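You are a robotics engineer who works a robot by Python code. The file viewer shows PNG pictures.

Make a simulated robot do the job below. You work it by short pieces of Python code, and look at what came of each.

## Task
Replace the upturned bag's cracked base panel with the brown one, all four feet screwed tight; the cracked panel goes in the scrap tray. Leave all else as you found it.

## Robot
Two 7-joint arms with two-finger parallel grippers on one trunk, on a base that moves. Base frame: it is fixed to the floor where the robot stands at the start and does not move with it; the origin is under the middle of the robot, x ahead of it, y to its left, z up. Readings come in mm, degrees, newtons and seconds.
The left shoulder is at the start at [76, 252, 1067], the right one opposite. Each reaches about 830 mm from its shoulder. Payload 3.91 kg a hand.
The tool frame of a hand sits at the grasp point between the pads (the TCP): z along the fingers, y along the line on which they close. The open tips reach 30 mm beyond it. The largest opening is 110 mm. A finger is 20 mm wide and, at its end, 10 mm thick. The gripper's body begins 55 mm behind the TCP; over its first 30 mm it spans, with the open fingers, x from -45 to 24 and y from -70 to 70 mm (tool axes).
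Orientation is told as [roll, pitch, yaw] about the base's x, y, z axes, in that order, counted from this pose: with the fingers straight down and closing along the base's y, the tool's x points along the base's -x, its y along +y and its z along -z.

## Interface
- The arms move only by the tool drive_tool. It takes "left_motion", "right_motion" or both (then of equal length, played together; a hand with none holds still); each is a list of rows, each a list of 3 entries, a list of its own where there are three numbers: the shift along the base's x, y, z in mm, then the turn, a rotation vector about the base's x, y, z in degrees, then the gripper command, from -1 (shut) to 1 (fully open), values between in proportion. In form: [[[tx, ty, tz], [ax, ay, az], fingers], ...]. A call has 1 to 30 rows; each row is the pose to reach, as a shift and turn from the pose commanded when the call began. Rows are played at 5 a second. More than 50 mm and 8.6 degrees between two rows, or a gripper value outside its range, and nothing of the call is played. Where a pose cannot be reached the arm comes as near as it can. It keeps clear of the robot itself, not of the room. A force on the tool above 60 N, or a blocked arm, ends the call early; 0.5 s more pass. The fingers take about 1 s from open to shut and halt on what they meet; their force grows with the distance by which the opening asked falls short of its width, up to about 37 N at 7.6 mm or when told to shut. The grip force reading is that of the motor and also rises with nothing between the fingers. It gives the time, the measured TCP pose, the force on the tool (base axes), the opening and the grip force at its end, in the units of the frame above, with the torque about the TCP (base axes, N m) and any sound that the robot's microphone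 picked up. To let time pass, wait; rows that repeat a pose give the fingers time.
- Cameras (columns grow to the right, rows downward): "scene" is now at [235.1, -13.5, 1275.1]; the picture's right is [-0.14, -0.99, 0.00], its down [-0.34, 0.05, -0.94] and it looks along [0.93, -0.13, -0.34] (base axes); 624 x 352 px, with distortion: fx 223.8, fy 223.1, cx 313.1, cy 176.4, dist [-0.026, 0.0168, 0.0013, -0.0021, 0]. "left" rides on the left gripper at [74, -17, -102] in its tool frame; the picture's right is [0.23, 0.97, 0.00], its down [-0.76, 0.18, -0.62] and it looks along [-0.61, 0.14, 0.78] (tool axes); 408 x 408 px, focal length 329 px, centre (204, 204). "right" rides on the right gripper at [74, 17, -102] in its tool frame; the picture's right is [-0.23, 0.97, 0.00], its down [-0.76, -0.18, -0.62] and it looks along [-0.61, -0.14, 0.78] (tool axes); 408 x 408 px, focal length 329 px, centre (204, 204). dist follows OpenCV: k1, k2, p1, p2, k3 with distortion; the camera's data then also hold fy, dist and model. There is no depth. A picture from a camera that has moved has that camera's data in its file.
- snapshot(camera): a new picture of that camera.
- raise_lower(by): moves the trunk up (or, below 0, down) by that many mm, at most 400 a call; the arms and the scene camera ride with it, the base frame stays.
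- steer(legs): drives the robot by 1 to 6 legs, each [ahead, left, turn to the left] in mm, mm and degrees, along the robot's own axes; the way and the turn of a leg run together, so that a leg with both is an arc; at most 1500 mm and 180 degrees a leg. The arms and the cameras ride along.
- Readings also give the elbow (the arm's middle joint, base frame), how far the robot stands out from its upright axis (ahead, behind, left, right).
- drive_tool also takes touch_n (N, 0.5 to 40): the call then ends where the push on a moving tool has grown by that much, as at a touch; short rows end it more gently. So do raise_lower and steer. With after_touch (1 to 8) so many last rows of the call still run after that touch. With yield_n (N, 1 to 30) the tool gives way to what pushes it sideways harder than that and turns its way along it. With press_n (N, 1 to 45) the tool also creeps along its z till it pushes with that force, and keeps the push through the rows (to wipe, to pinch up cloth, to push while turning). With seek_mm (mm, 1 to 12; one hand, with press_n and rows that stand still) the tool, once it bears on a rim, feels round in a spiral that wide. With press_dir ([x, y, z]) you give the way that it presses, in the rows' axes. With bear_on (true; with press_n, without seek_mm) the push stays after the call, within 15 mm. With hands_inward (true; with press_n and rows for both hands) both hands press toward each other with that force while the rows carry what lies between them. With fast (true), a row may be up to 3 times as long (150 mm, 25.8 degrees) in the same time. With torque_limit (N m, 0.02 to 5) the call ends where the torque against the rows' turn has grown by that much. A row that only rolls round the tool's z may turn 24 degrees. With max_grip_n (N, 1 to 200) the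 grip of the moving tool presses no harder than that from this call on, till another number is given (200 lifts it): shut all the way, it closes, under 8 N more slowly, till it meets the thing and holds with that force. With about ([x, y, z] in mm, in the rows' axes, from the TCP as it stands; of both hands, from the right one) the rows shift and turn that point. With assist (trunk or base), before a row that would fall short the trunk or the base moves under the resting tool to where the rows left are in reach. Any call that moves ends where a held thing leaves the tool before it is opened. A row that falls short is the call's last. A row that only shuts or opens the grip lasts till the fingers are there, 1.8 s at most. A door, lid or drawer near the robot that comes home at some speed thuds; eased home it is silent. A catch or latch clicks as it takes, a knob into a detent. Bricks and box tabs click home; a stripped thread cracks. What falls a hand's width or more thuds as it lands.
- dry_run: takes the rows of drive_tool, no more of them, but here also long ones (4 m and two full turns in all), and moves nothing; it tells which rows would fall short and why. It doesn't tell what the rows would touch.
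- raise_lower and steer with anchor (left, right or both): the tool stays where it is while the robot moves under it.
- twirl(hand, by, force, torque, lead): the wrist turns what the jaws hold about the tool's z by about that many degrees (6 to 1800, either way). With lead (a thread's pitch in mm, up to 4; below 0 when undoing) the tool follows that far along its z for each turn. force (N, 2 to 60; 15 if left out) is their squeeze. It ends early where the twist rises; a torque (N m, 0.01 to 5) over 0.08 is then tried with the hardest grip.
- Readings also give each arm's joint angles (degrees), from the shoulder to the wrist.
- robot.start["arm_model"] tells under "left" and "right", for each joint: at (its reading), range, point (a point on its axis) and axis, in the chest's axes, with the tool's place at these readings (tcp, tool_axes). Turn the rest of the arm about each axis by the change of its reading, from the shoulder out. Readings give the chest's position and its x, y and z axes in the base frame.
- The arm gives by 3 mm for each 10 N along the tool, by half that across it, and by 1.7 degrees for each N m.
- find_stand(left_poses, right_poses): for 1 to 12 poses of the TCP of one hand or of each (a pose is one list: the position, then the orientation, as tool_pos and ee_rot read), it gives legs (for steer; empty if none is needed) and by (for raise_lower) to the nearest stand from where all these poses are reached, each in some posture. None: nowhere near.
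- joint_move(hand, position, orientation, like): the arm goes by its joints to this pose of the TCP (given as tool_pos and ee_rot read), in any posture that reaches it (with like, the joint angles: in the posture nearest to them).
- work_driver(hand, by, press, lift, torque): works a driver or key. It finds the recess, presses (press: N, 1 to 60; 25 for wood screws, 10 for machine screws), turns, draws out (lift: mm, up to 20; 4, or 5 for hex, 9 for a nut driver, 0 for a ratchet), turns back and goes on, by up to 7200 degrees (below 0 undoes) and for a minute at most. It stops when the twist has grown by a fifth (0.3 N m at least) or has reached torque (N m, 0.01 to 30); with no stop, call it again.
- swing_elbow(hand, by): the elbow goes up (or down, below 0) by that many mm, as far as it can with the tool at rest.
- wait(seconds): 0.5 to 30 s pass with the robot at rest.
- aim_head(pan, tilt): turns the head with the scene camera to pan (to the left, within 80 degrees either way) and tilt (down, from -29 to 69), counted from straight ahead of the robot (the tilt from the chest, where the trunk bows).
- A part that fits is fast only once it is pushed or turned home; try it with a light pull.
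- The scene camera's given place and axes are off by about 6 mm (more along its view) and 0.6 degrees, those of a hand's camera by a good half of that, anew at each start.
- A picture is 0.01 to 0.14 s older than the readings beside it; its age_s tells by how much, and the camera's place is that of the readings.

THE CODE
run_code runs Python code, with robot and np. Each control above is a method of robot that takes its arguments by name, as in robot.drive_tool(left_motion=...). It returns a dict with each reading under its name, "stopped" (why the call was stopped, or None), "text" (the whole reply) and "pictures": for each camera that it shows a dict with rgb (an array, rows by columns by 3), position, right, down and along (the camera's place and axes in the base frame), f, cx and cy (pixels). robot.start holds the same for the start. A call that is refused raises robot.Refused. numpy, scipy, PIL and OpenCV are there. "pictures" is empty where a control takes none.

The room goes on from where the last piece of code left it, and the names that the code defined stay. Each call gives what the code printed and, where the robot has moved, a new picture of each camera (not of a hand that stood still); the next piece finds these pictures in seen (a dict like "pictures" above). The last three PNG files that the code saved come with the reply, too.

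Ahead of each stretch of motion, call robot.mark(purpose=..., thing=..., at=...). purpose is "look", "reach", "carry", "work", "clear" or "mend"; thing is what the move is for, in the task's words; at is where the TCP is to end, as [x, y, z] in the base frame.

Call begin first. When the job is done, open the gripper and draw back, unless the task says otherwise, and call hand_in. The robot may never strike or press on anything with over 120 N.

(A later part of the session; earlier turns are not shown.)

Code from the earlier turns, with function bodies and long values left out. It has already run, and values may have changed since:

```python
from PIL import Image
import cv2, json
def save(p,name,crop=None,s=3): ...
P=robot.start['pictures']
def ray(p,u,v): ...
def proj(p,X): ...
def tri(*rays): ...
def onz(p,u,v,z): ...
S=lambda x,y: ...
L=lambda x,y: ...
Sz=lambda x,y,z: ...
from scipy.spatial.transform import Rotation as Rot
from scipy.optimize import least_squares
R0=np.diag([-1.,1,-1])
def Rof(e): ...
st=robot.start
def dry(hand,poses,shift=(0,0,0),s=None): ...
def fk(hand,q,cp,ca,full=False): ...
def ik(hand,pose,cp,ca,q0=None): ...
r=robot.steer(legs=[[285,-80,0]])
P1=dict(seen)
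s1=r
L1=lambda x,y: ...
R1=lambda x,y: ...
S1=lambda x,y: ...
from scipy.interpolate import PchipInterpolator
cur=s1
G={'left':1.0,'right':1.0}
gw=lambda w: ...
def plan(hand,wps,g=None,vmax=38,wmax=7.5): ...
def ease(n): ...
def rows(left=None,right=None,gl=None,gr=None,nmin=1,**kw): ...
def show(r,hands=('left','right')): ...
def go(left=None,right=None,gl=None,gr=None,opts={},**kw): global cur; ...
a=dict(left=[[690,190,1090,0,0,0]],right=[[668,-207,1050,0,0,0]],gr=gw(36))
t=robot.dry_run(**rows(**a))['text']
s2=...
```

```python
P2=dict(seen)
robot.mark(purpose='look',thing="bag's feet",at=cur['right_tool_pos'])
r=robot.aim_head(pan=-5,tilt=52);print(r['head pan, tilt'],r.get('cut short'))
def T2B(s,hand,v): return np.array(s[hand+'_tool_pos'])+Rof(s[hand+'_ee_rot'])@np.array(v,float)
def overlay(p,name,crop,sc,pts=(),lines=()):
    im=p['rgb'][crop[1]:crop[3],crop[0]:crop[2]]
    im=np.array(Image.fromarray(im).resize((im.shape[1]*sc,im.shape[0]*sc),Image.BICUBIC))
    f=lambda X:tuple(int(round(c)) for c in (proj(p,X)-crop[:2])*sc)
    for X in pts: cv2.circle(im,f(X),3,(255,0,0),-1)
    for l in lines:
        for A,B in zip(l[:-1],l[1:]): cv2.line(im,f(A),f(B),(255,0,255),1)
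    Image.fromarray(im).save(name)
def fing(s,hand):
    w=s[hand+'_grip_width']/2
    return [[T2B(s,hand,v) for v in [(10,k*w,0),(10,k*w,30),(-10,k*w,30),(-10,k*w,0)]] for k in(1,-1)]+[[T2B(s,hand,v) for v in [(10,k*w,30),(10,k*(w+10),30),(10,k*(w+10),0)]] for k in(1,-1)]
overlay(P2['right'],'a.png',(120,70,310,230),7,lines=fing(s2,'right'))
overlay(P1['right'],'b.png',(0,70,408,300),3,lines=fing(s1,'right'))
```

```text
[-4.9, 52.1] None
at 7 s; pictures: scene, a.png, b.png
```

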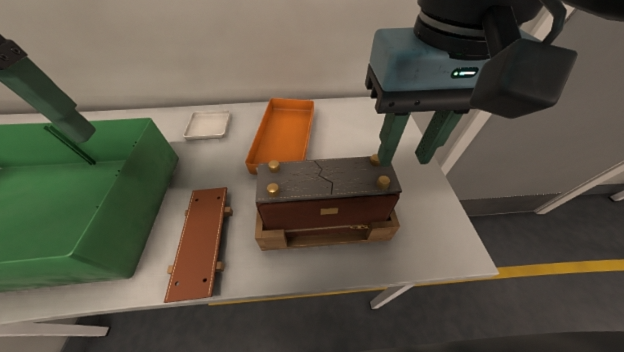

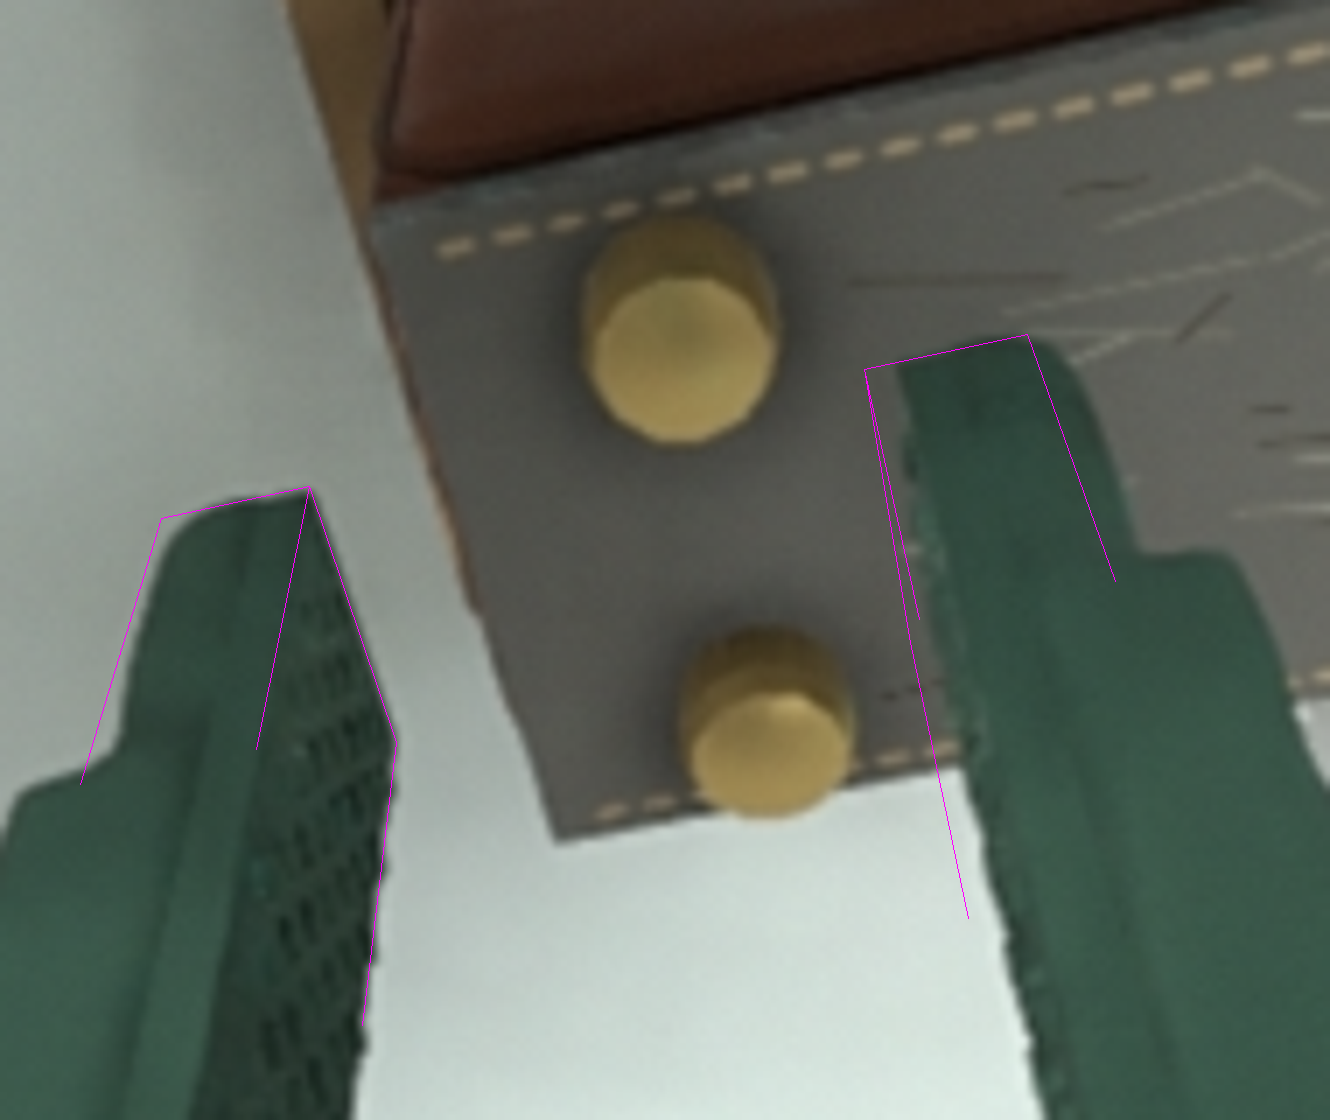

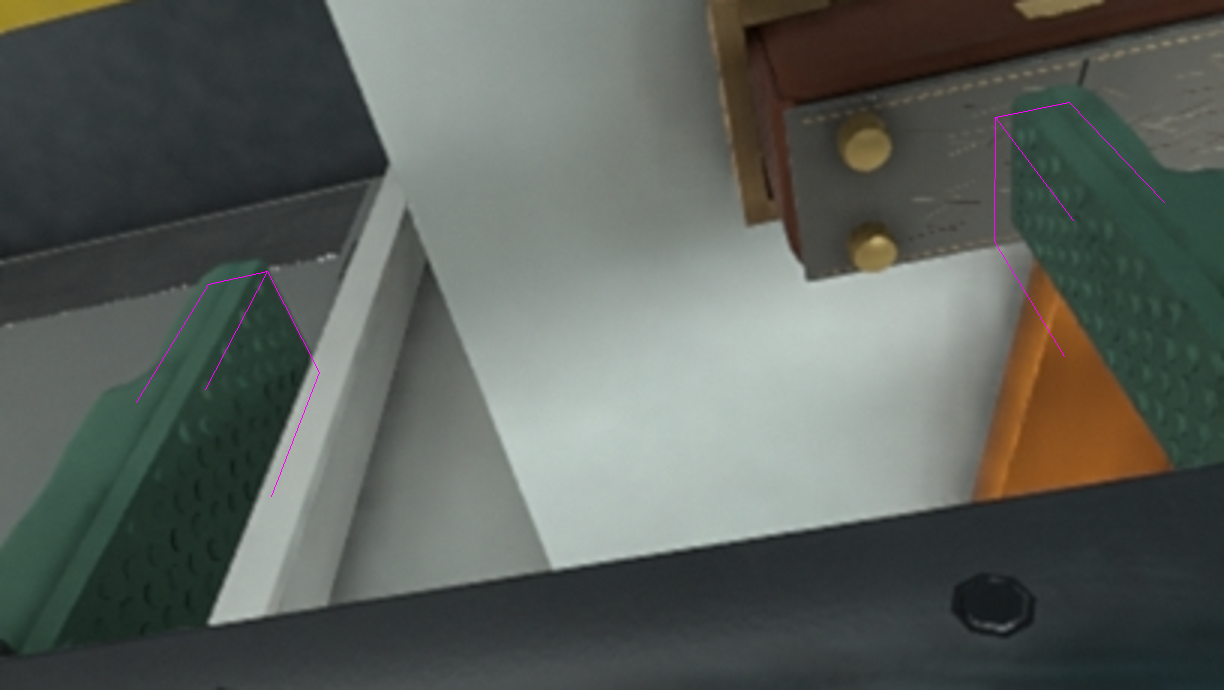

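```python
P2['scene']=seen['scene']
def camT(s,hand,p):
    R=Rof(s[hand+'_ee_rot']);return R.T@(p['position']-np.array(s[hand+'_tool_pos'])),R.T@np.c_[p['right'],p['down'],p['along']]
with np.printoptions(precision=4):
    for s_,p_ in((st,P),(s1,P1),(s2,P2),(r,P2)):
        print(camT(s_,'right',p_['right']),camT(s_,'left',p_['left'])[0])
show(r)
overlay(P['right'],'b.png',(0,70,408,300),3,lines=fing(st,'right'))
R2=lambda x,y:ray(P2['right'],120+x/7,70+y/7)
print('nr',tri(R1(483,558),R2(682,360)))
print('fr',tri(R1(502,800),R2(769,755)))
print('c fr',tri(R1(342,866),R2(556,843)))
print('st',tri(R1(343,493),R2(455,248)))
save(P2['scene'],'a.png',(240,140,420,260),7)
```

```text
(array([  74.1716,   15.9702, -102.9564]), array([[-0.2281, -0.7604, -0.608 ],
       [ 0.9737, -0.1791, -0.1412],
       [-0.0015, -0.6243,  0.7812]])) [  75.729   -16.5679 -103.    ]
(array([  75.2938,   15.1521, -102.9582]), array([[-0.2259, -0.7634, -0.6052],
       [ 0.9742, -0.177 , -0.1402],
       [-0.0002, -0.6213,  0.7836]])) [  75.1701  -17.2076 -102.469 ]
(array([  73.2203,   15.    , -103.028 ]), array([[-0.2249, -0.7627, -0.6064],
       [ 0.9744, -0.1758, -0.1401],
       [ 0.0002, -0.6224,  0.7827]])) [  74.9598  -15.3087 -102.2693]
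(array([  73.0206,   15.    , -102.8276]), array([[-0.2249, -0.7627, -0.6064],
       [ 0.9744, -0.1758, -0.1401],
       [ 0.0002, -0.6224,  0.7827]])) [  75.06    -15.3081 -102.3692]
left [689.6, 189.0, 1091.0] [0.0, 0.1, 0.3] F [-0.8, 0.4, -0.6] T [0.0, 0.0, -0.01] w 109.9 gf 0.1 q [147.8, 56.3, -81.4, 114.4, -63.1, 110.4, -115.9]
right [666.2, -206.6, 1048.8] [0.0, -0.1, 0.0] F [0.4, 0.1, 0.8] T [-0.02, -0.01, 0.01] w 35.7 gf 0.1 q [141.3, 36.3, -78.9, 119.3, -65.0, 101.3, -92.9]
{'stopped': None, 'time_s': 7.0}
nr (array([ 682.6, -203.4,  952.7]), [0.6, 0.6])
fr (array([ 724.8, -203.4,  956. ]), [1.0, 1.0])
c fr (array([ 739.4, -229.3,  943.7]), [0.9, 0.9])
st (array([ 671.5, -222.4,  943.1]), [0.5, 0.5])
at 7 s; pictures: b.png, a.png
```

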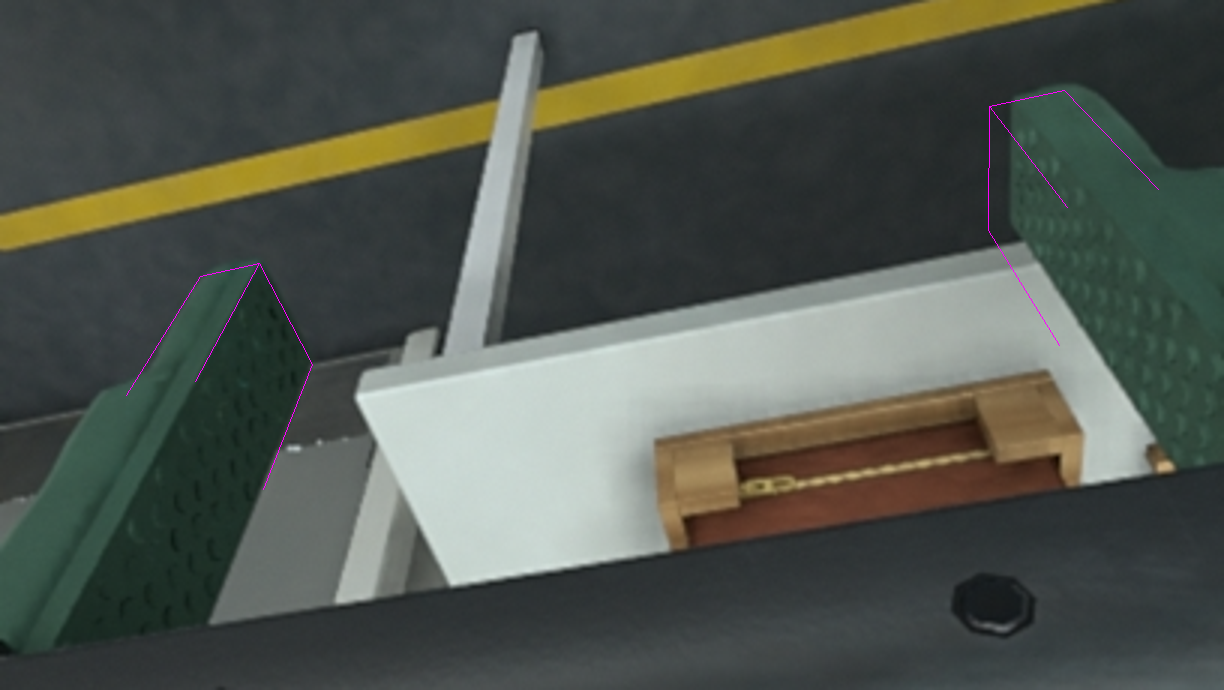

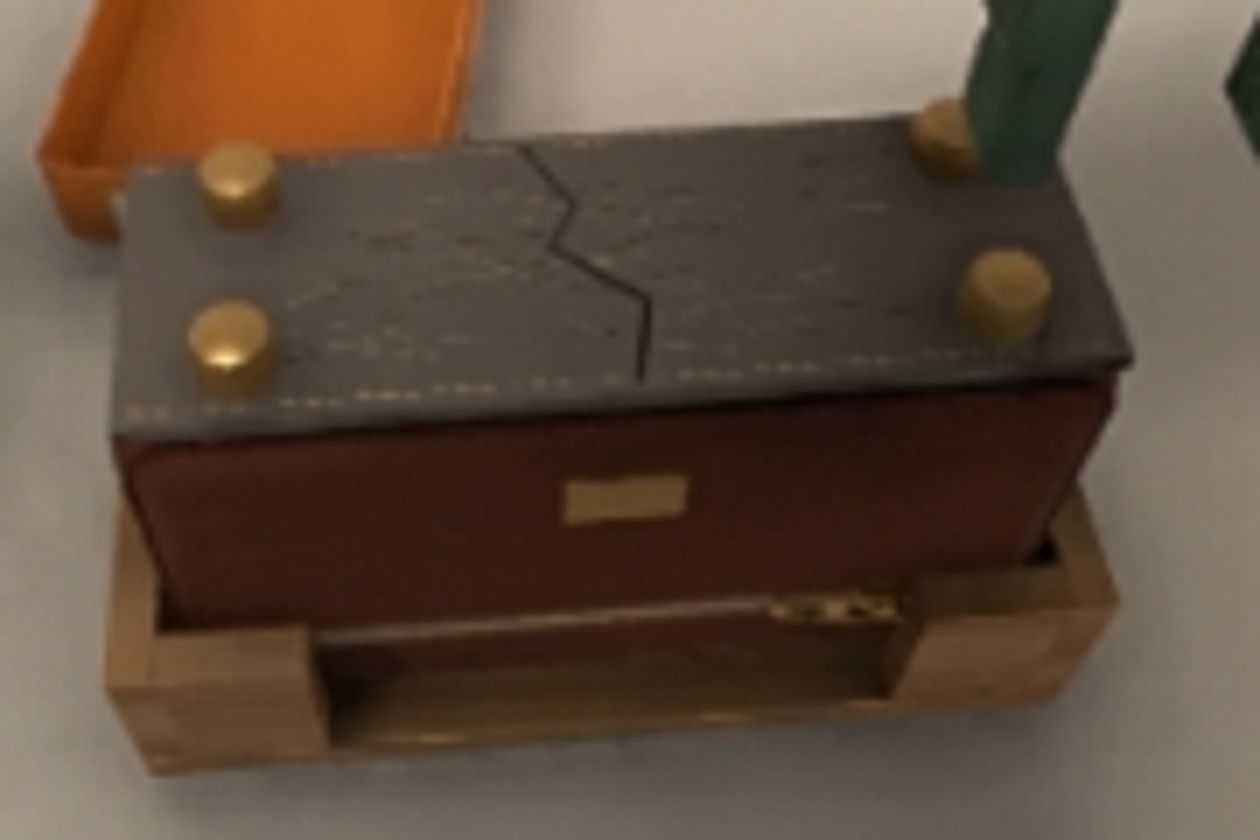

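```python
def orth(M):
    U,_,V=np.linalg.svd(M);return U@V
CN={'right':(np.array([74,17,-102.]),orth(np.array([[-0.2265,-0.762,-0.6068],[0.974,-0.1772,-0.141],[0,-0.623,0.782]]))),
    'left':(np.array([74,-17,-102.]),orth(np.array([[0.2265,-0.762,-0.6068],[0.974,0.1772,0.141],[0,-0.623,0.782]])))}
overlay(P['right'],'a.png',(50,140,130,220),12)
overlay(P['right'],'b.png',(320,85,400,165),12)
im=np.hstack([P['left']['rgb'][95:175,25:95],P['left']['rgb'][150:230,290:360]])
Image.fromarray(im).resize((1400,800),Image.BICUBIC).save('c.png')
```

```text
at 7 s; pictures: a.png, b.png, c.png
```

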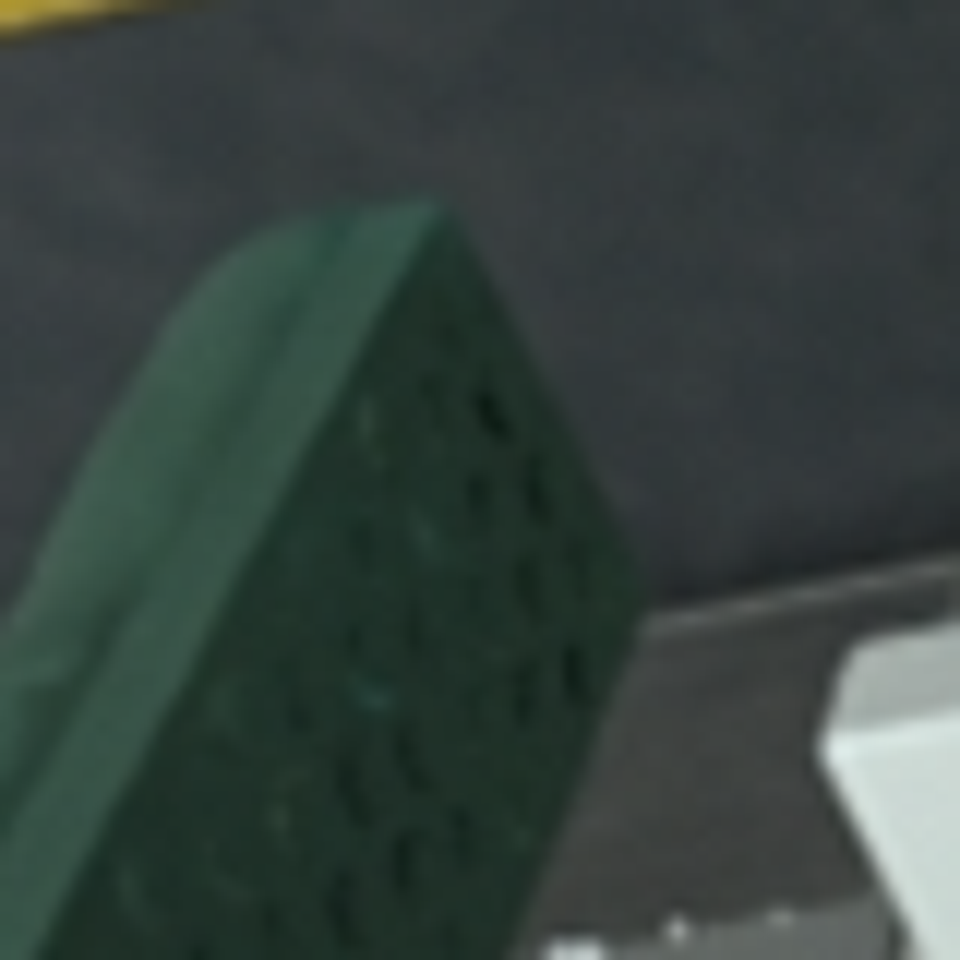

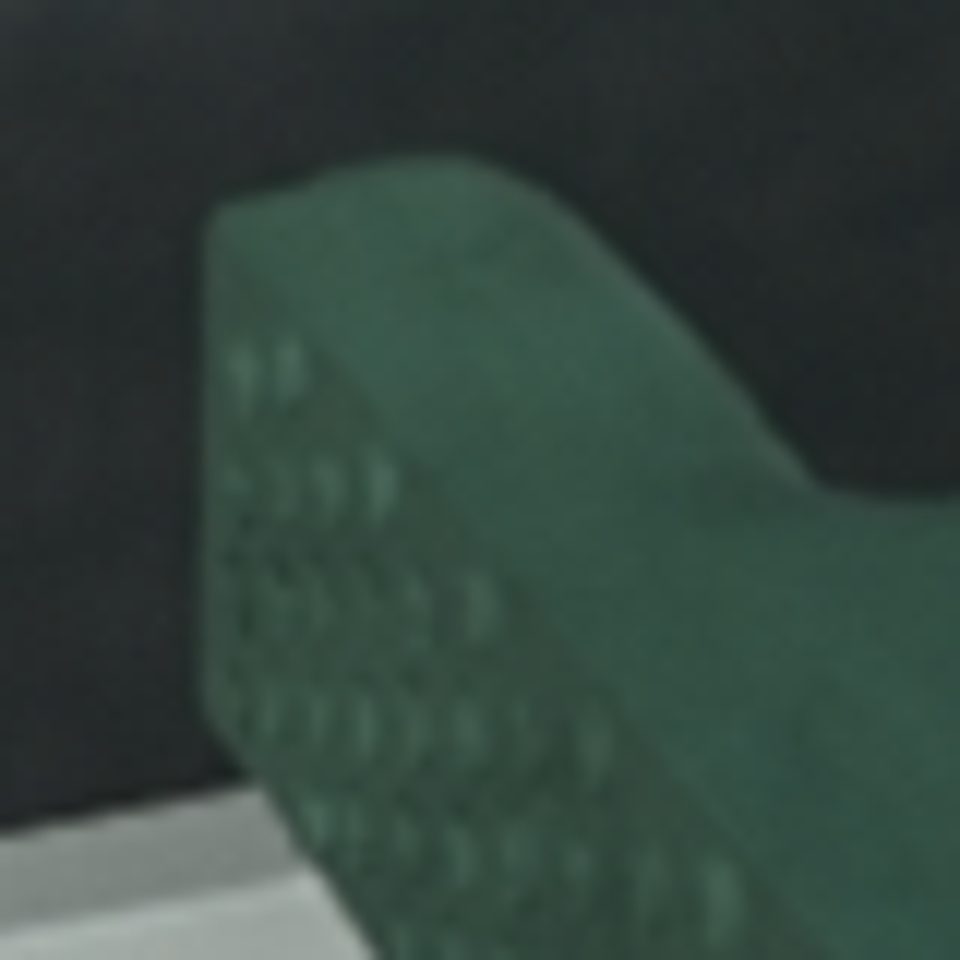

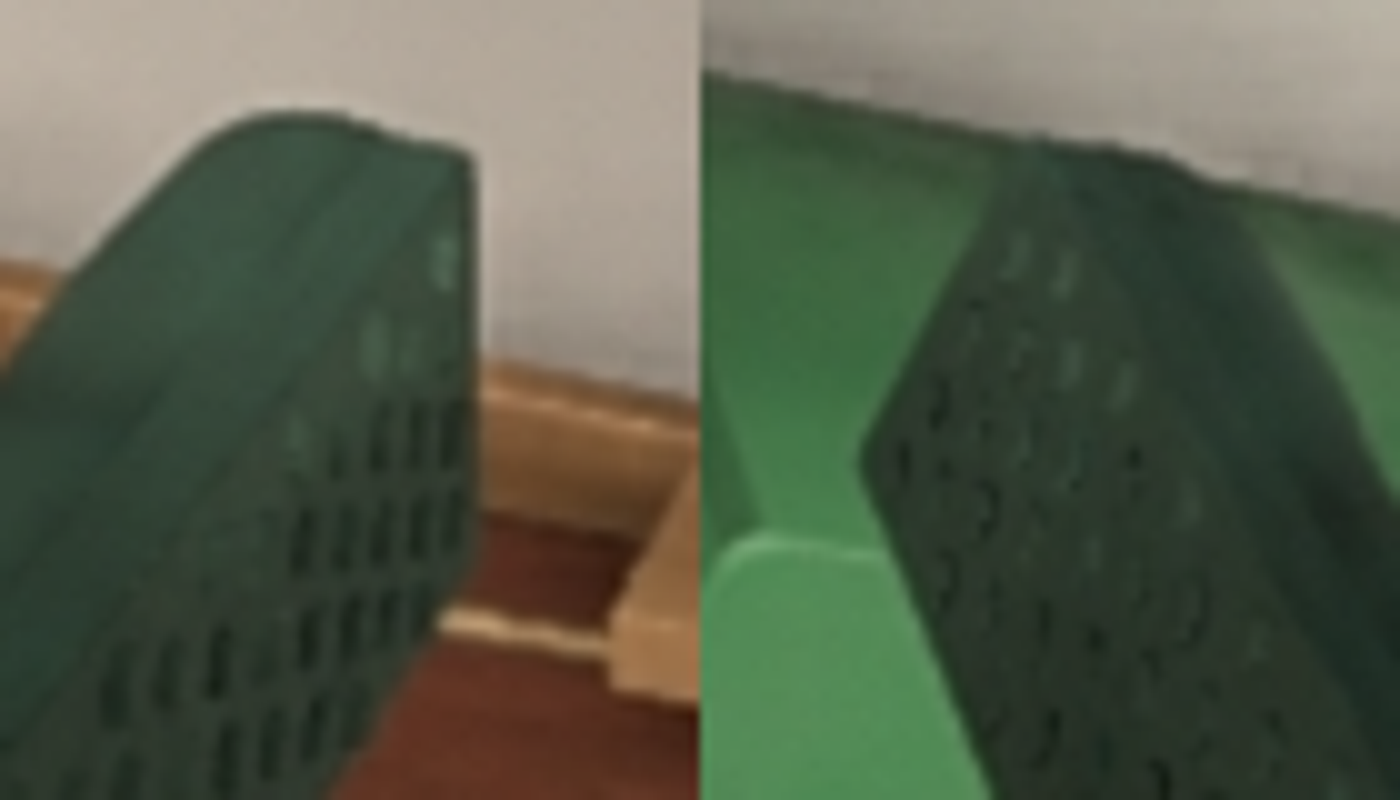

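```python
rv=lambda v:Rot.from_rotvec(np.radians(v)).as_matrix()
lg=lambda M:Rot.from_matrix(M).as_rotvec(degrees=True)
V={};OBS=[];TOBS=[]
def addv(n,cam,p,s=None): V[n]=dict(cam=cam,p=p,s=s,R=orth(np.c_[p['right'],p['down'],p['along']]))
def ob(v,org,sc,**k):
    for n,(x,y) in k.items(): OBS.append((v,n,np.array([org[0]+x/sc,org[1]+y/sc])))
addv('S0','scene',P['scene']);addv('S1','scene',P1['scene']);addv('S2','scene',P2['scene'])
addv('L0','left',P['left'],st);addv('L1','left',P1['left'],s1);addv('L2','left',P2['left'],s2)
addv('R0','right',P['right'],st);addv('R1','right',P1['right'],s1);addv('R2','right',P2['right'],s2)
ob('S0',(180,180),5,hnl=(221,696),hnr=(327,682),hfl=(279,430),hfr=(360,422),fnl=(605,286),ffl=(598,234),fnr=(934,259),ffr=(903,210),gfr=(940,211),tnr=(1428,632),cnl=(528,598),cnr=(1012,541))
ob('L0',(0,80),4,hnl=(891,226),hnr=(767,204),hfl=(805,562),hfr=(703,546),fnl=(273,563),ffl=(277,665),cnl=(521,250))
ob('R0',(100,130),4,tnr=(75,287),cnl=(997,254),cnr=(473,347))
ob('L1',(60,0),4,ffl=(427,66),hfl=(1019,259),hfr=(883,229))
ob('R1',(220,40),7,fnr=(483,558),ffr=(502,800),gfr=(342,866),st1=(343,493),cnr=(93,133),k0=(997,350))
ob('R1',(0,0),1,tnr=(94,29))
ob('S1',(140,230),5,ffr=(1155,503),gfr=(1222,475),k4=(815,538))
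ob('R2',(120,70),7,fnr=(682,360),ffr=(769,755),gfr=(556,843),st1=(455,248))
ob('R2',(0,0),1,k0=(342,69),k1=(334,101),k2=(362.5,118.5),k3=(353,136),k4=(366,157))
ob('L2',(0,0),1,hfr=(97.3,83.3),hfl=(137.6,91.3))
ob('S2',(240,140),7,fnl=(231,333),ffl=(238,171),fnr=(1010,280),cnl=(150,775),k0=(639,382),k1=(649,298),k2=(550,245),k3=(575,205),k4=(522,146))
ob('S2',(0,0),1,tnr=(499,274))
def tob(hand,org,sc,w,lst):
    for (sx,sy),(x,y) in lst: TOBS.append((hand,w,sx,sy,np.array([org[0]+x/sc,org[1]+y/sc])))
tob('right',(50,140),12,109.9,[((1,-1),(442,198)),((-1,-1),(657,595))])
tob('right',(320,85),12,109.9,[((1,1),(208,208)),((-1,1),(203,712))])
tob('right',(120,70),7,35.7,[((1,-1),(308,492)),((-1,-1),(400,750)),((1,1),(897,367))])
tob('left',(25,95),10,109.9,[((1,-1),(474,152)),((-1,-1),(477,575))])
tob('left',(220,150),10,109.9,[((1,1),(1027,137)),((-1,1),(857,462))])
def pix(p,cp,cR,X):
    c=cR.T@(X-cp);x,y=c[:2]/c[2]
    if 'dist' in p:
        k1,k2,p1,p2,_=p['dist'];r2=x*x+y*y;k=1+k1*r2+k2*r2*r2
        x,y=x*k+2*p1*x*y+p2*(r2+2*x*x),y*k+p1*(r2+2*y*y)+2*p2*x*y
    return np.array([p['cx']+p['f']*x,p['cy']+p.get('fy',p['f'])*y])
EXTRA=[]
def BA(verbose=True):
    global CAL,PT,VP,TP
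    vn=list(V);pn=sorted({n for _,n,_ in OBS});pn=[n for n in pn if sum(o[1]==n for o in OBS)>1]
    X0=[tri(*[ray(V[v]['p'],*uv) for v,m,uv in OBS if m==n])[0] for n in pn]
    def un(x):
        cal={c:(x[6*i:6*i+3],x[6*i+3:6*i+6]) for i,c in enumerate(['left','right','scene'])}
        C={h:(CN[h][0]+cal[h][0],CN[h][1]@rv(cal[h][1])) for h in CN}
        vp={};tp={};res=[cal['left'][0]/2,cal['right'][0]/2,cal['scene'][0]/np.array([4,4,6]),cal['left'][1]/.3,cal['right'][1]/.3,cal['scene'][1]/.5,x[18:20]/1.]
        for i,n in enumerate(vn):
            d=x[20+6*i:26+6*i];v=V[n]
            if v['cam']=='scene':
                R=rv(d[3:])@v['R'];vp[n]=(v['p']['position']+d[:3]+R@cal['scene'][0],R@rv(cal['scene'][1]));res+=[d[:3]/.7,d[3:]/.12]
            else:
                h=v['cam'];t=np.array(v['s'][h+'_tool_pos'])+d[:3];R=rv(d[3:])@Rof(v['s'][h+'_ee_rot']);tp[n]=(t,R)
                res+=[d[:3]/.5,d[3:]/.1,(t+R@CN[h][0]-v['p']['position'])/.9,lg(R@CN[h][1]@v['R'].T)/.12]
                vp[n]=(t+R@C[h][0],R@C[h][1])
        pt={n:x[20+6*len(vn)+3*i:][:3] for i,n in enumerate(pn)}
        C['scene']=cal['scene']
        return C,vp,tp,pt,res
    def f(x):
        C,vp,tp,pt,res=un(x)
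        for e in EXTRA: res.append(np.atleast_1d(e(pt,tp)))
        for h,w,sx,sy,uv in TOBS: res.append((pix(P[h],*C[h],np.array([sx*(10+x[18]),sy*(w/2+x[19]),30]))-uv)/.6)
        for v,n,uv in OBS:
            if n in pt: res.append((pix(V[v]['p'],*vp[v],pt[n])-uv)/.5)
        return np.concatenate(res)
    r=least_squares(f,np.r_[np.zeros(20+6*len(vn)),np.ravel(X0)],loss='soft_l1',f_scale=2,x_scale='jac',max_nfev=15)
    CAL,VP,TP,PT,_=un(r.x);sd=np.sqrt(np.diag(np.linalg.inv(r.jac.T@r.jac)))
    with np.printoptions(precision=2):
        print('cal',r.x[:20],'rms',np.sqrt(np.mean(r.fun**2)))
        if verbose:
            for i,n in enumerate(pn): print(n,PT[n],sd[20+6*len(vn)+3*i:][:3],[round(float(np.linalg.norm(pix(V[v]['p'],*VP[v],PT[n])-uv)),1) for v,m,uv in OBS if m==n])
BA()
```

```text
cal [ 0.49  1.34  1.61  0.26  0.13  0.08 -0.84 -3.24 -0.26 -0.01  0.09  0.09
  0.58  3.19  5.75 -0.21 -0.19  0.05 -0.11  0.97] rms 0.4966597968802044
cnl [649.76  -2.04 802.79] [1.66 0.99 2.69] [0.3, 0.2, 0.2, 0.2]
cnr [ 650.83 -248.44  802.32] [1.4  1.03 2.49] [0.4, 0.3, 0.1]
ffl [725.59 -44.93 956.73] [0.89 0.66 1.34] [0.2, 0.2, 0.1, 0.1]
ffr [ 725.69 -204.77  956.98] [1.48 0.65 2.08] [0.2, 0.5, 0.6, 0.3]
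fnl [681.74 -44.89 957.04] [1.87 0.8  2.06] [0.0, 0.1, 0.1]
fnr [ 681.6  -204.98  957.46] [1.05 0.6  1.81] [0.3, 0.1, 0.0, 0.1]
gfr [ 738.27 -230.47  947.21] [1.57 0.73 2.15] [0.1, 0.1, 0.3, 0.2]
hfl [756.73 131.95 826.92] [1.22 1.01 1.78] [0.1, 0.1, 0.0, 0.1]
hfr [758.2   88.21 826.54] [1.21 1.01 1.73] [0.1, 0.0, 0.2, 0.1]
hnl [596.5  126.05 829.11] [3.   1.56 5.19] [0.1, 0.1]
hnr [599.13  82.71 826.71] [2.93 1.2  5.03] [0.3, 0.2]
k0 [ 670.54 -126.51  947.03] [1.08 0.83 2.13] [0.5, 0.3, 0.5]
k1 [ 688.61 -131.4   949.34] [1.27 0.82 2.23] [0.1, 0.3]
k2 [ 706.2  -112.19  946.89] [1.43 0.93 2.25] [0.2, 0.4]
k3 [ 716.65 -118.41  948.69] [1.55 0.9  2.27] [0.1, 0.1]
k4 [ 735.98 -108.41  948.03] [1.5  0.84 2.  ] [0.2, 0.2, 0.2]
st1 [ 670.78 -223.49  947.68] [1.28 0.65 2.83] [0.2, 0.1]
tnr [ 572.5  -421.69  802.29] [1.18 1.41 2.27] [0.1, 0.1, 0.1, 0.1]
at 7 s; pictures: none, as the robot has not moved
```

```python
print(TP['R2'][0])
robot.mark(purpose='reach',thing='near right foot',at=[681.7,-204.9,981])
s3=go(right=[[681,-205,1010,0,0,0],[681.7,-204.9,981,0,0,0]],gr=gw(28),vmax=22)
```

```text
[ 666.8 -207.4 1048.8]
right [682.9, -205.9, 981.5] [0.0, -0.1, 0.0] F [0.0, 0.2, 0.1] T [0.0, 0.03, 0.0] w 27.5 gf 0.0 q [134.6, 36.9, -84.0, 121.6, -74.3, 96.1, -93.8]
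{'stopped': None, 'time_s': 8.3, "right joints allow a turn about the tool's z of": [280.0, -80.0]}
at 8 s; pictures: scene, right
```

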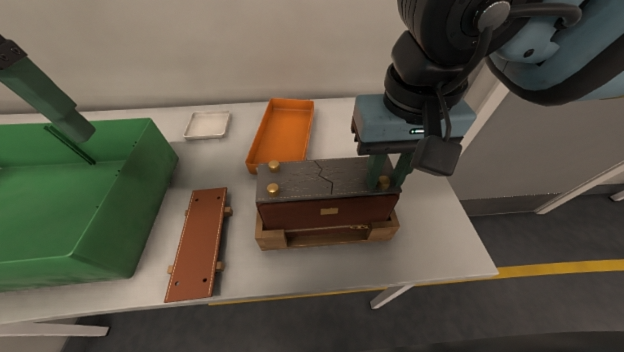

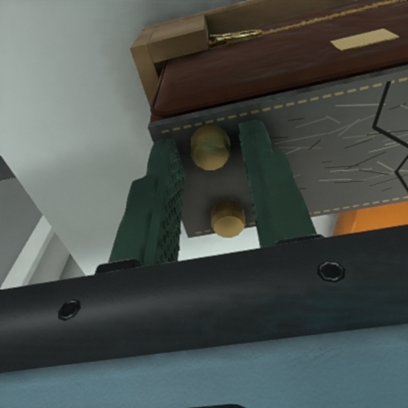

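```python
P3=dict(seen)
def tcam(hand,p):
    c,R=CAL[hand];return dict(p,position=c,right=R[:,0],down=R[:,1],along=R[:,2])
def circ(c,r,n=32): return [np.array(c)+r*np.array([np.cos(a),np.sin(a),0]) for a in np.linspace(0,2*np.pi,n+1)]
def bright(p,g=0.7): return dict(p,rgb=(255*(p['rgb']/255.)**g).astype(np.uint8))
overlay(bright(tcam('right',P3['right'])),'a.png',(140,100,280,250),7,lines=[circ((0,0,24),7.5),circ((0,0,34),8),circ((-44,0,24),7.5)])
save(bright(P3['right']),'b.png',(140,100,280,250),7)
save(bright(P3['right']),'c.png',(308,70,408,200),7)
```

```text
at 8 s; pictures: a.png, b.png, c.png
```

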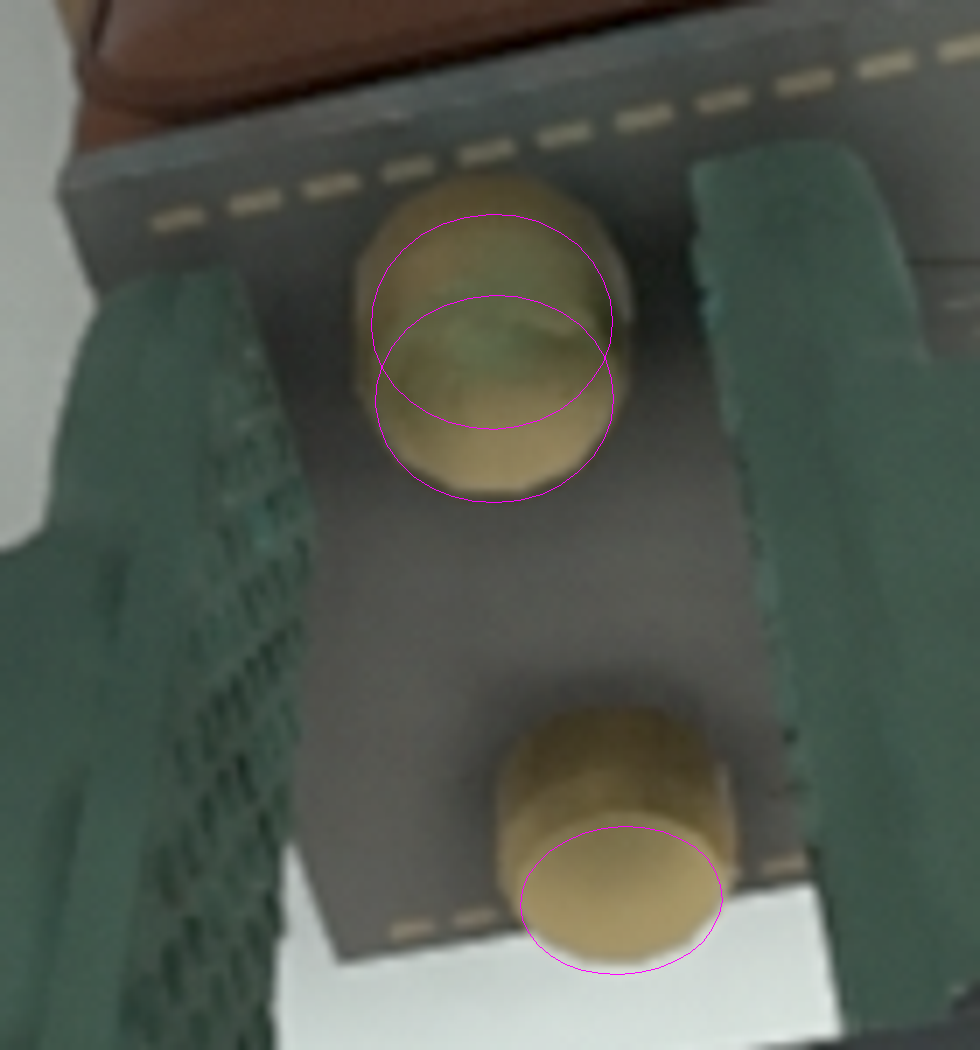

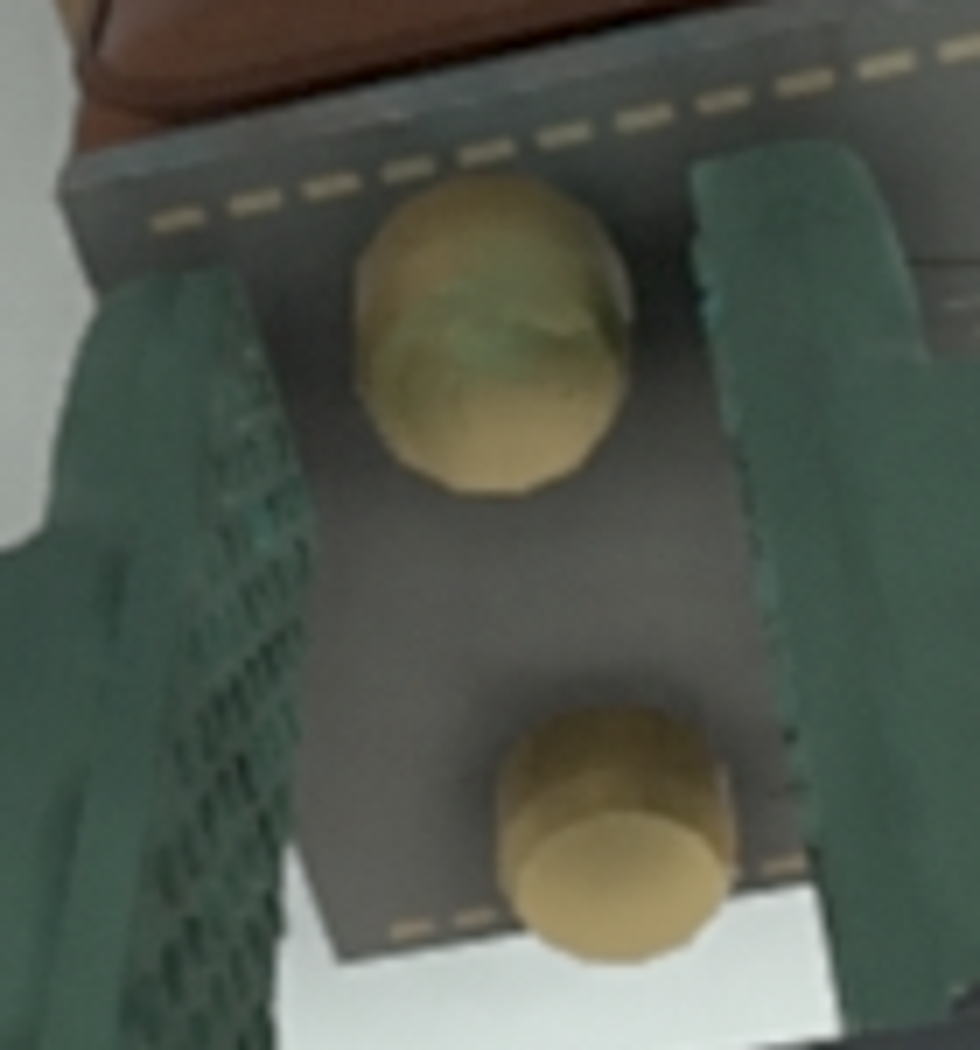

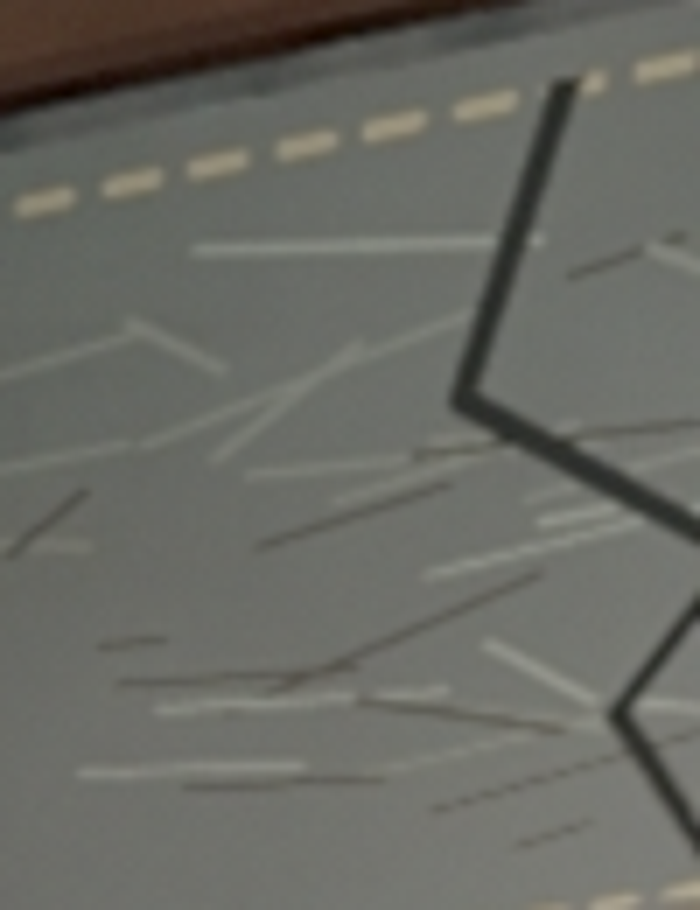

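```python
addv('R3','right',P3['right'],s3)
ob('R3',(140,100),7,fnr=(497,382),ffr=(623,887),gfr=(338,966),st1=(178,220))
ob('R3',(308,70),7,k0=(567,80),k1=(462,402),k2=(738,548) if 0 else (0,0),k3=(617,714))
OBS[:]=[o for o in OBS if not(o[0]=='R3' and o[1]=='k2')]
tob('right',(140,100),7,27.5,[((1,-1),(232,266)),((-1,-1),(322,520)),((1,1),(690,166))])
def flat(names,s=.2):
    return lambda pt,tp:(np.array([pt[n][2] for n in names])-np.mean([pt[n][2] for n in names]))/s
EXTRA[:]=[flat(['k0','k1','k2','k3','k4','st1','gfr']),flat(['fnl','fnr','ffl','ffr']),flat(['hnl','hnr','hfl','hfr']),flat(['cnl','cnr','tnr'])]
BA()
t,R=TP['R3'];print(t,R.T@(PT['fnr']-t),R.T@(PT['st1']-t))
```

```text
cal [ 1.75  1.41  0.74  0.03 -0.    0.02  0.18 -2.32 -2.15 -0.08 -0.14  0.04
  0.55  1.63  2.85 -0.07 -0.05  0.03  0.01  1.42] rms 0.8055390120536193
cnl [648.16  -3.31 808.52] [1.27 0.9  1.81] [0.2, 0.6, 0.8, 0.3]
cnr [ 648.44 -248.45  808.54] [1.1  0.87 1.81] [0.4, 0.3, 0.2]
ffl [724.13 -45.26 962.75] [0.83 0.6  1.17] [0.4, 1.2, 0.6, 1.1]
ffr [ 721.96 -204.43  962.94] [0.89 0.47 1.17] [0.2, 0.4, 0.5, 0.5, 0.3]
fnl [678.92 -45.38 962.87] [1.08 0.72 1.17] [0.2, 0.5, 0.6]
fnr [ 678.8  -204.46  962.92] [0.7  0.43 1.17] [0.4, 0.5, 0.4, 0.5, 0.5]
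gfr [ 734.12 -229.63  953.35] [1.   0.56 1.28] [0.1, 0.8, 0.4, 0.3, 0.3]
hfl [757.37 130.95 828.92] [1.15 0.95 1.49] [0.3, 0.5, 0.2, 0.3]
hfr [758.7   87.23 828.91] [1.14 0.93 1.49] [0.1, 0.4, 0.1, 0.2]
hnl [598.55 125.55 828.91] [1.15 1.01 1.5 ] [0.3, 0.2]
hnr [599.83  81.68 828.9 ] [1.13 1.   1.5 ] [0.5, 0.3]
k0 [ 667.96 -128.01  952.73] [0.7  0.54 1.24] [0.3, 0.6, 0.6, 0.6]
k1 [ 687.27 -132.28  952.78] [0.78 0.54 1.24] [0.9, 0.5, 0.5]
k2 [ 703.05 -113.85  952.75] [0.88 0.65 1.25] [0.3, 0.9]
k3 [ 714.34 -119.73  952.77] [0.89 0.6  1.24] [0.5, 0.4, 0.4]
k4 [ 733.08 -109.68  952.75] [0.98 0.63 1.24] [0.3, 0.2, 0.3]
st1 [ 668.94 -222.94  951.99] [0.71 0.49 1.3 ] [0.3, 0.2, 0.5]
tnr [ 570.55 -420.51  808.54] [1.02 1.25 1.81] [0.2, 0.4, 0.4, 0.1]
[ 682.  -205.2  983.3] [ 3.2  0.7 20.4] [ 13.1 -17.7  31.3]
at 8 s; pictures: none, as the robot has not moved
```

```python
with np.printoptions(precision=2):
    for n in ['R0','R1','R2','R3','L0','L1','L2']:
        v=V[n];h=v['cam'];Rt=v['R']@CN[h][1].T;t=v['p']['position']-Rt@CN[h][0]
        print(n,'from cam',t,Rot.from_matrix(Rt@R0.T).as_euler('xyz',degrees=True),'read',v['s'][h+'_tool_pos'],v['s'][h+'_ee_rot'],'fk',fk(h,v['s'][h+'_joint angles'],np.array(v['s']['chest position']),v['s']['chest axes'])[0],v['s']['chest position'],'BA',TP[n][0])
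    for i in range(3):
        q=robot.snapshot(camera='right');print(q['pictures']['right']['position'],q['pictures']['right']['along']*100,[ (k,q[k]) for k in q if k not in('pictures','text')][:10])
```

```text
R0 from cam [ 309.49 -194.84 1185.28] [-0.14 -0.11  0.  ] read [309.5, -193.8, 1184.2] [-0.2, 0.0, 0.1] fk [ 310.88 -195.05 1184.47] [60.5, -0.2, 1077.6] BA [ 309.82 -193.74 1184.76]
R1 from cam [ 589.   -275.64 1185.69] [-0.06  0.03  0.14] read [590.5, -273.9, 1184.9] [-0.1, -0.1, 0.1] fk [ 589.54 -275.26 1183.84] [338.5, -81.2, 1077.1] BA [ 589.74 -273.03 1185.17]
R2 from cam [ 667.12 -208.48 1049.57] [-0.   -0.05  0.1 ] read [666.4, -206.6, 1048.6] [0.0, -0.1, 0.0] fk [ 666.3  -208.33 1048.48] [338.2, -81.0, 1076.5] BA [ 666.87 -207.27 1048.5 ]
R3 from cam [ 681.51 -205.54  982.69] [-0.11 -0.04  0.12] read [682.9, -205.9, 981.5] [0.0, -0.1, 0.0] fk [ 681.95 -205.84  981.85] [338.2, -80.9, 1076.6] BA [ 682.   -205.19  983.3 ]
L0 from cam [ 470.34   67.57 1149.41] [ 0.02 -0.08  0.03] read [471.9, 67.2, 1148.3] [0.0, 0.0, 0.1] fk [ 472.09   67.07 1147.64] [60.5, -0.2, 1077.6] BA [ 471.46   66.99 1148.9 ]
L1 from cam [ 749.99  -11.9  1148.41] [-0.    0.07  0.31] read [751.1, -11.7, 1147.9] [0.0, 0.1, 0.3] fk [ 749.9   -12.61 1147.  ] [338.5, -81.2, 1077.1] BA [ 750.48  -11.86 1147.98]
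L2 from cam [ 688.81  190.39 1091.52] [-0.07 -0.03  0.16] read [689.5, 189.0, 1091.1] [0.0, 0.1, 0.3] fk [ 688.29  189.3  1091.49] [338.2, -81.0, 1076.5] BA [ 689.62  189.13 1091.33]
[ 607.4 -188.5 1084.6] [ 60.77 -14.13 -78.15] [('stopped', None), ('taken', '')]
[ 607.4 -188.5 1084.6] [ 60.77 -14.13 -78.15] [('stopped', None), ('taken', '')]
[ 607.4 -188.5 1084.6] [ 60.77 -14.13 -78.15] [('stopped', None), ('taken', '')]
at 8 s; pictures: none, as the robot has not moved
```

```python
_ls=least_squares
import scipy.optimize as so
def least_squares(f,x,**k):
    if 'max_nfev' in k: return so.least_squares(f,x,method='lm',x_scale='jac') if 0 else so.least_squares(f,x,max_nfev=60)
    return so.least_squares(f,x,**k)
BA()
t,R=TP['R3'];print(t,R.T@(PT['fnr']-t),R.T@(PT['st1']-t))
```

```text
cal [ 0.26  1.42  1.85  0.3   0.12  0.09 -1.05 -3.08 -0.   -0.01  0.01  0.08
  0.35  3.16  6.04 -0.25 -0.16  0.01 -0.11  0.84] rms 0.529073208945946
cnl [650.26  -2.19 801.4 ] [1.17 0.84 1.67] [0.3, 0.2, 0.3, 0.3]
cnr [ 651.22 -249.12  801.4 ] [1.01 0.81 1.67] [0.3, 0.4, 0.1]
ffl [725.66 -44.95 956.26] [0.73 0.56 0.97] [0.2, 0.2, 0.1, 0.1]
ffr [ 726.4  -205.23  956.27] [0.77 0.4  0.98] [0.1, 0.6, 0.6, 0.5, 0.3]
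fnl [682.08 -44.95 956.26] [0.96 0.66 0.99] [0.0, 0.1, 0.2]
fnr [ 682.22 -205.3   956.25] [0.59 0.36 0.98] [0.2, 0.1, 0.4, 0.2, 0.4]
gfr [ 739.32 -231.1   945.95] [0.85 0.47 1.02] [0.0, 0.2, 0.3, 0.1, 0.2]
hfl [756.84 131.97 826.17] [1.07 0.9  1.38] [0.1, 0.2, 0.0, 0.1]
hfr [758.17  88.18 826.16] [1.06 0.88 1.37] [0.2, 0.0, 0.2, 0.1]
hnl [597.89 126.53 826.17] [1.07 0.97 1.39] [0.2, 0.2]
hnr [599.14  82.69 826.17] [1.06 0.92 1.39] [0.3, 0.2]
k0 [ 671.04 -126.99  945.91] [0.59 0.48 1.03] [0.5, 0.5, 0.4, 0.4]
k1 [ 690.77 -131.33  945.97] [0.66 0.47 1.03] [0.8, 0.4, 0.5]
k2 [ 706.91 -112.57  945.93] [0.77 0.57 1.03] [0.2, 0.5]
k3 [ 718.54 -118.43  945.94] [0.78 0.53 1.03] [0.4, 0.2, 0.2]
k4 [ 737.51 -108.46  945.95] [0.86 0.57 1.03] [0.3, 0.2, 0.2]
st1 [ 671.57 -224.01  945.94] [0.59 0.41 1.03] [0.3, 0.2, 0.2]
tnr [ 572.75 -422.61  801.4 ] [0.92 1.16 1.67] [0.1, 0.1, 0.0, 0.1]
[ 682.3 -205.4  982.1] [ 0.2  0.1 25.9] [ 10.8 -18.6  36.2]
at 8 s; pictures: none, as the robot has not moved
```

```python
def rel(hand,lst,g=None,**opts):
    global cur
    m=[]
    for l in lst:
        gg=l[2] if len(l)>2 else (G[hand] if g is None else g)
        m.append([list(map(float,l[0])),list(map(float,l[1])) if len(l)>1 else [0,0,0],float(gg)])
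    r=robot.drive_tool(**{hand+'_motion':m},**opts);cur=r;G[hand]=m[-1][2];show(r,[hand]);return r
robot.mark(purpose='reach',thing='near right foot',at=[682.2,-205.3,978])
rel('right',[[(0,0,-4)]])
robot.mark(purpose='work',thing='near right foot',at=[682.2,-205.3,980])
cur=robot.twirl(hand='right',by=-720,force=20,torque=0.5,lead=-0.8);print(cur['text'])
```

```text
right [682.7, -205.2, 978.2] [0.0, -0.1, 0.0] F [0.5, 0.0, -0.2] T [0.02, 0.0, -0.02] w 27.5 gf 0.0 q [134.1, 37.0, -84.2, 121.9, -74.8, 95.8, -93.7]
{'stopped': None, 'time_s': 8.8, "right joints allow a turn about the tool's z of": [280.0, -80.0]}
time_s: 43.5
left_tool_pos: [690.0, 190.5, 1092.0]
left_ee_rot: [0.0, 0.1, 0.3]
left_wrist_force: [0.0, 0.8, 0.8]
left_mean force: [-0.01, 0.02, 0.01]
left_torque: [-0.03, 0.01, 0.0]
left_grip_width: 109.9
left_grasp_force: 0.0
left_joint angles: [147.3, 56.4, -81.7, 114.6, -63.5, 110.0, -115.9]
left_elbow: [541.1, 432.1, 1163.9]
right_tool_pos: [682.4, -206.5, 979.0]
right_ee_rot: [0.0, 0.0, 0.6]
right_wrist_force: [-0.3, 1.4, 0.3]
right_mean force: [0.13, -0.13, -0.34]
right_torque: [0.0, 0.0, 0.0]
right_grip_width: 28.3
right_grasp_force: 0.1
right_joint angles: [115.7, 32.7, -64.2, 121.9, -82.2, 111.9, -91.0]
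right_elbow: [652.4, -488.3, 1050.7]
trunk travel left (down, up): [-334.0, 180.0]
robot x, y, heading: [280.6, -80.7, 0.1]
stands out: [460.0, 310.0, 582.0, 482.0]
chest position: [338.8, -80.3, 1081.3]
chest axes: [[0.8503, 0.0028, -0.5263], [-0.0033, 1.0, 0.0], [0.5263, 0.0017, 0.8503]]
head pan, tilt: [-4.9, 52.1]
fingers rolled: -720.0
strokes: 5
at 44 s; pictures: scene
```

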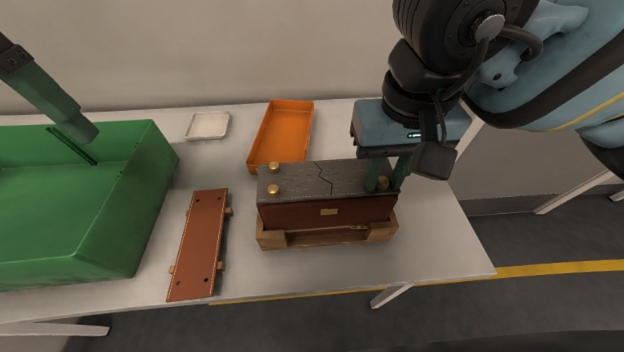

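```python
snap=lambda c:robot.snapshot(camera=c)['pictures'][c]
s4=cur;P4={'right':snap('right')}
p=tcam('right',P4['right'])
overlay(bright(p),'a.png',(140,100,280,250),7,lines=[circ((0,0,22),8),circ((-44,0,23.6),8)])
```

```text
at 44 s; pictures: a.png
```

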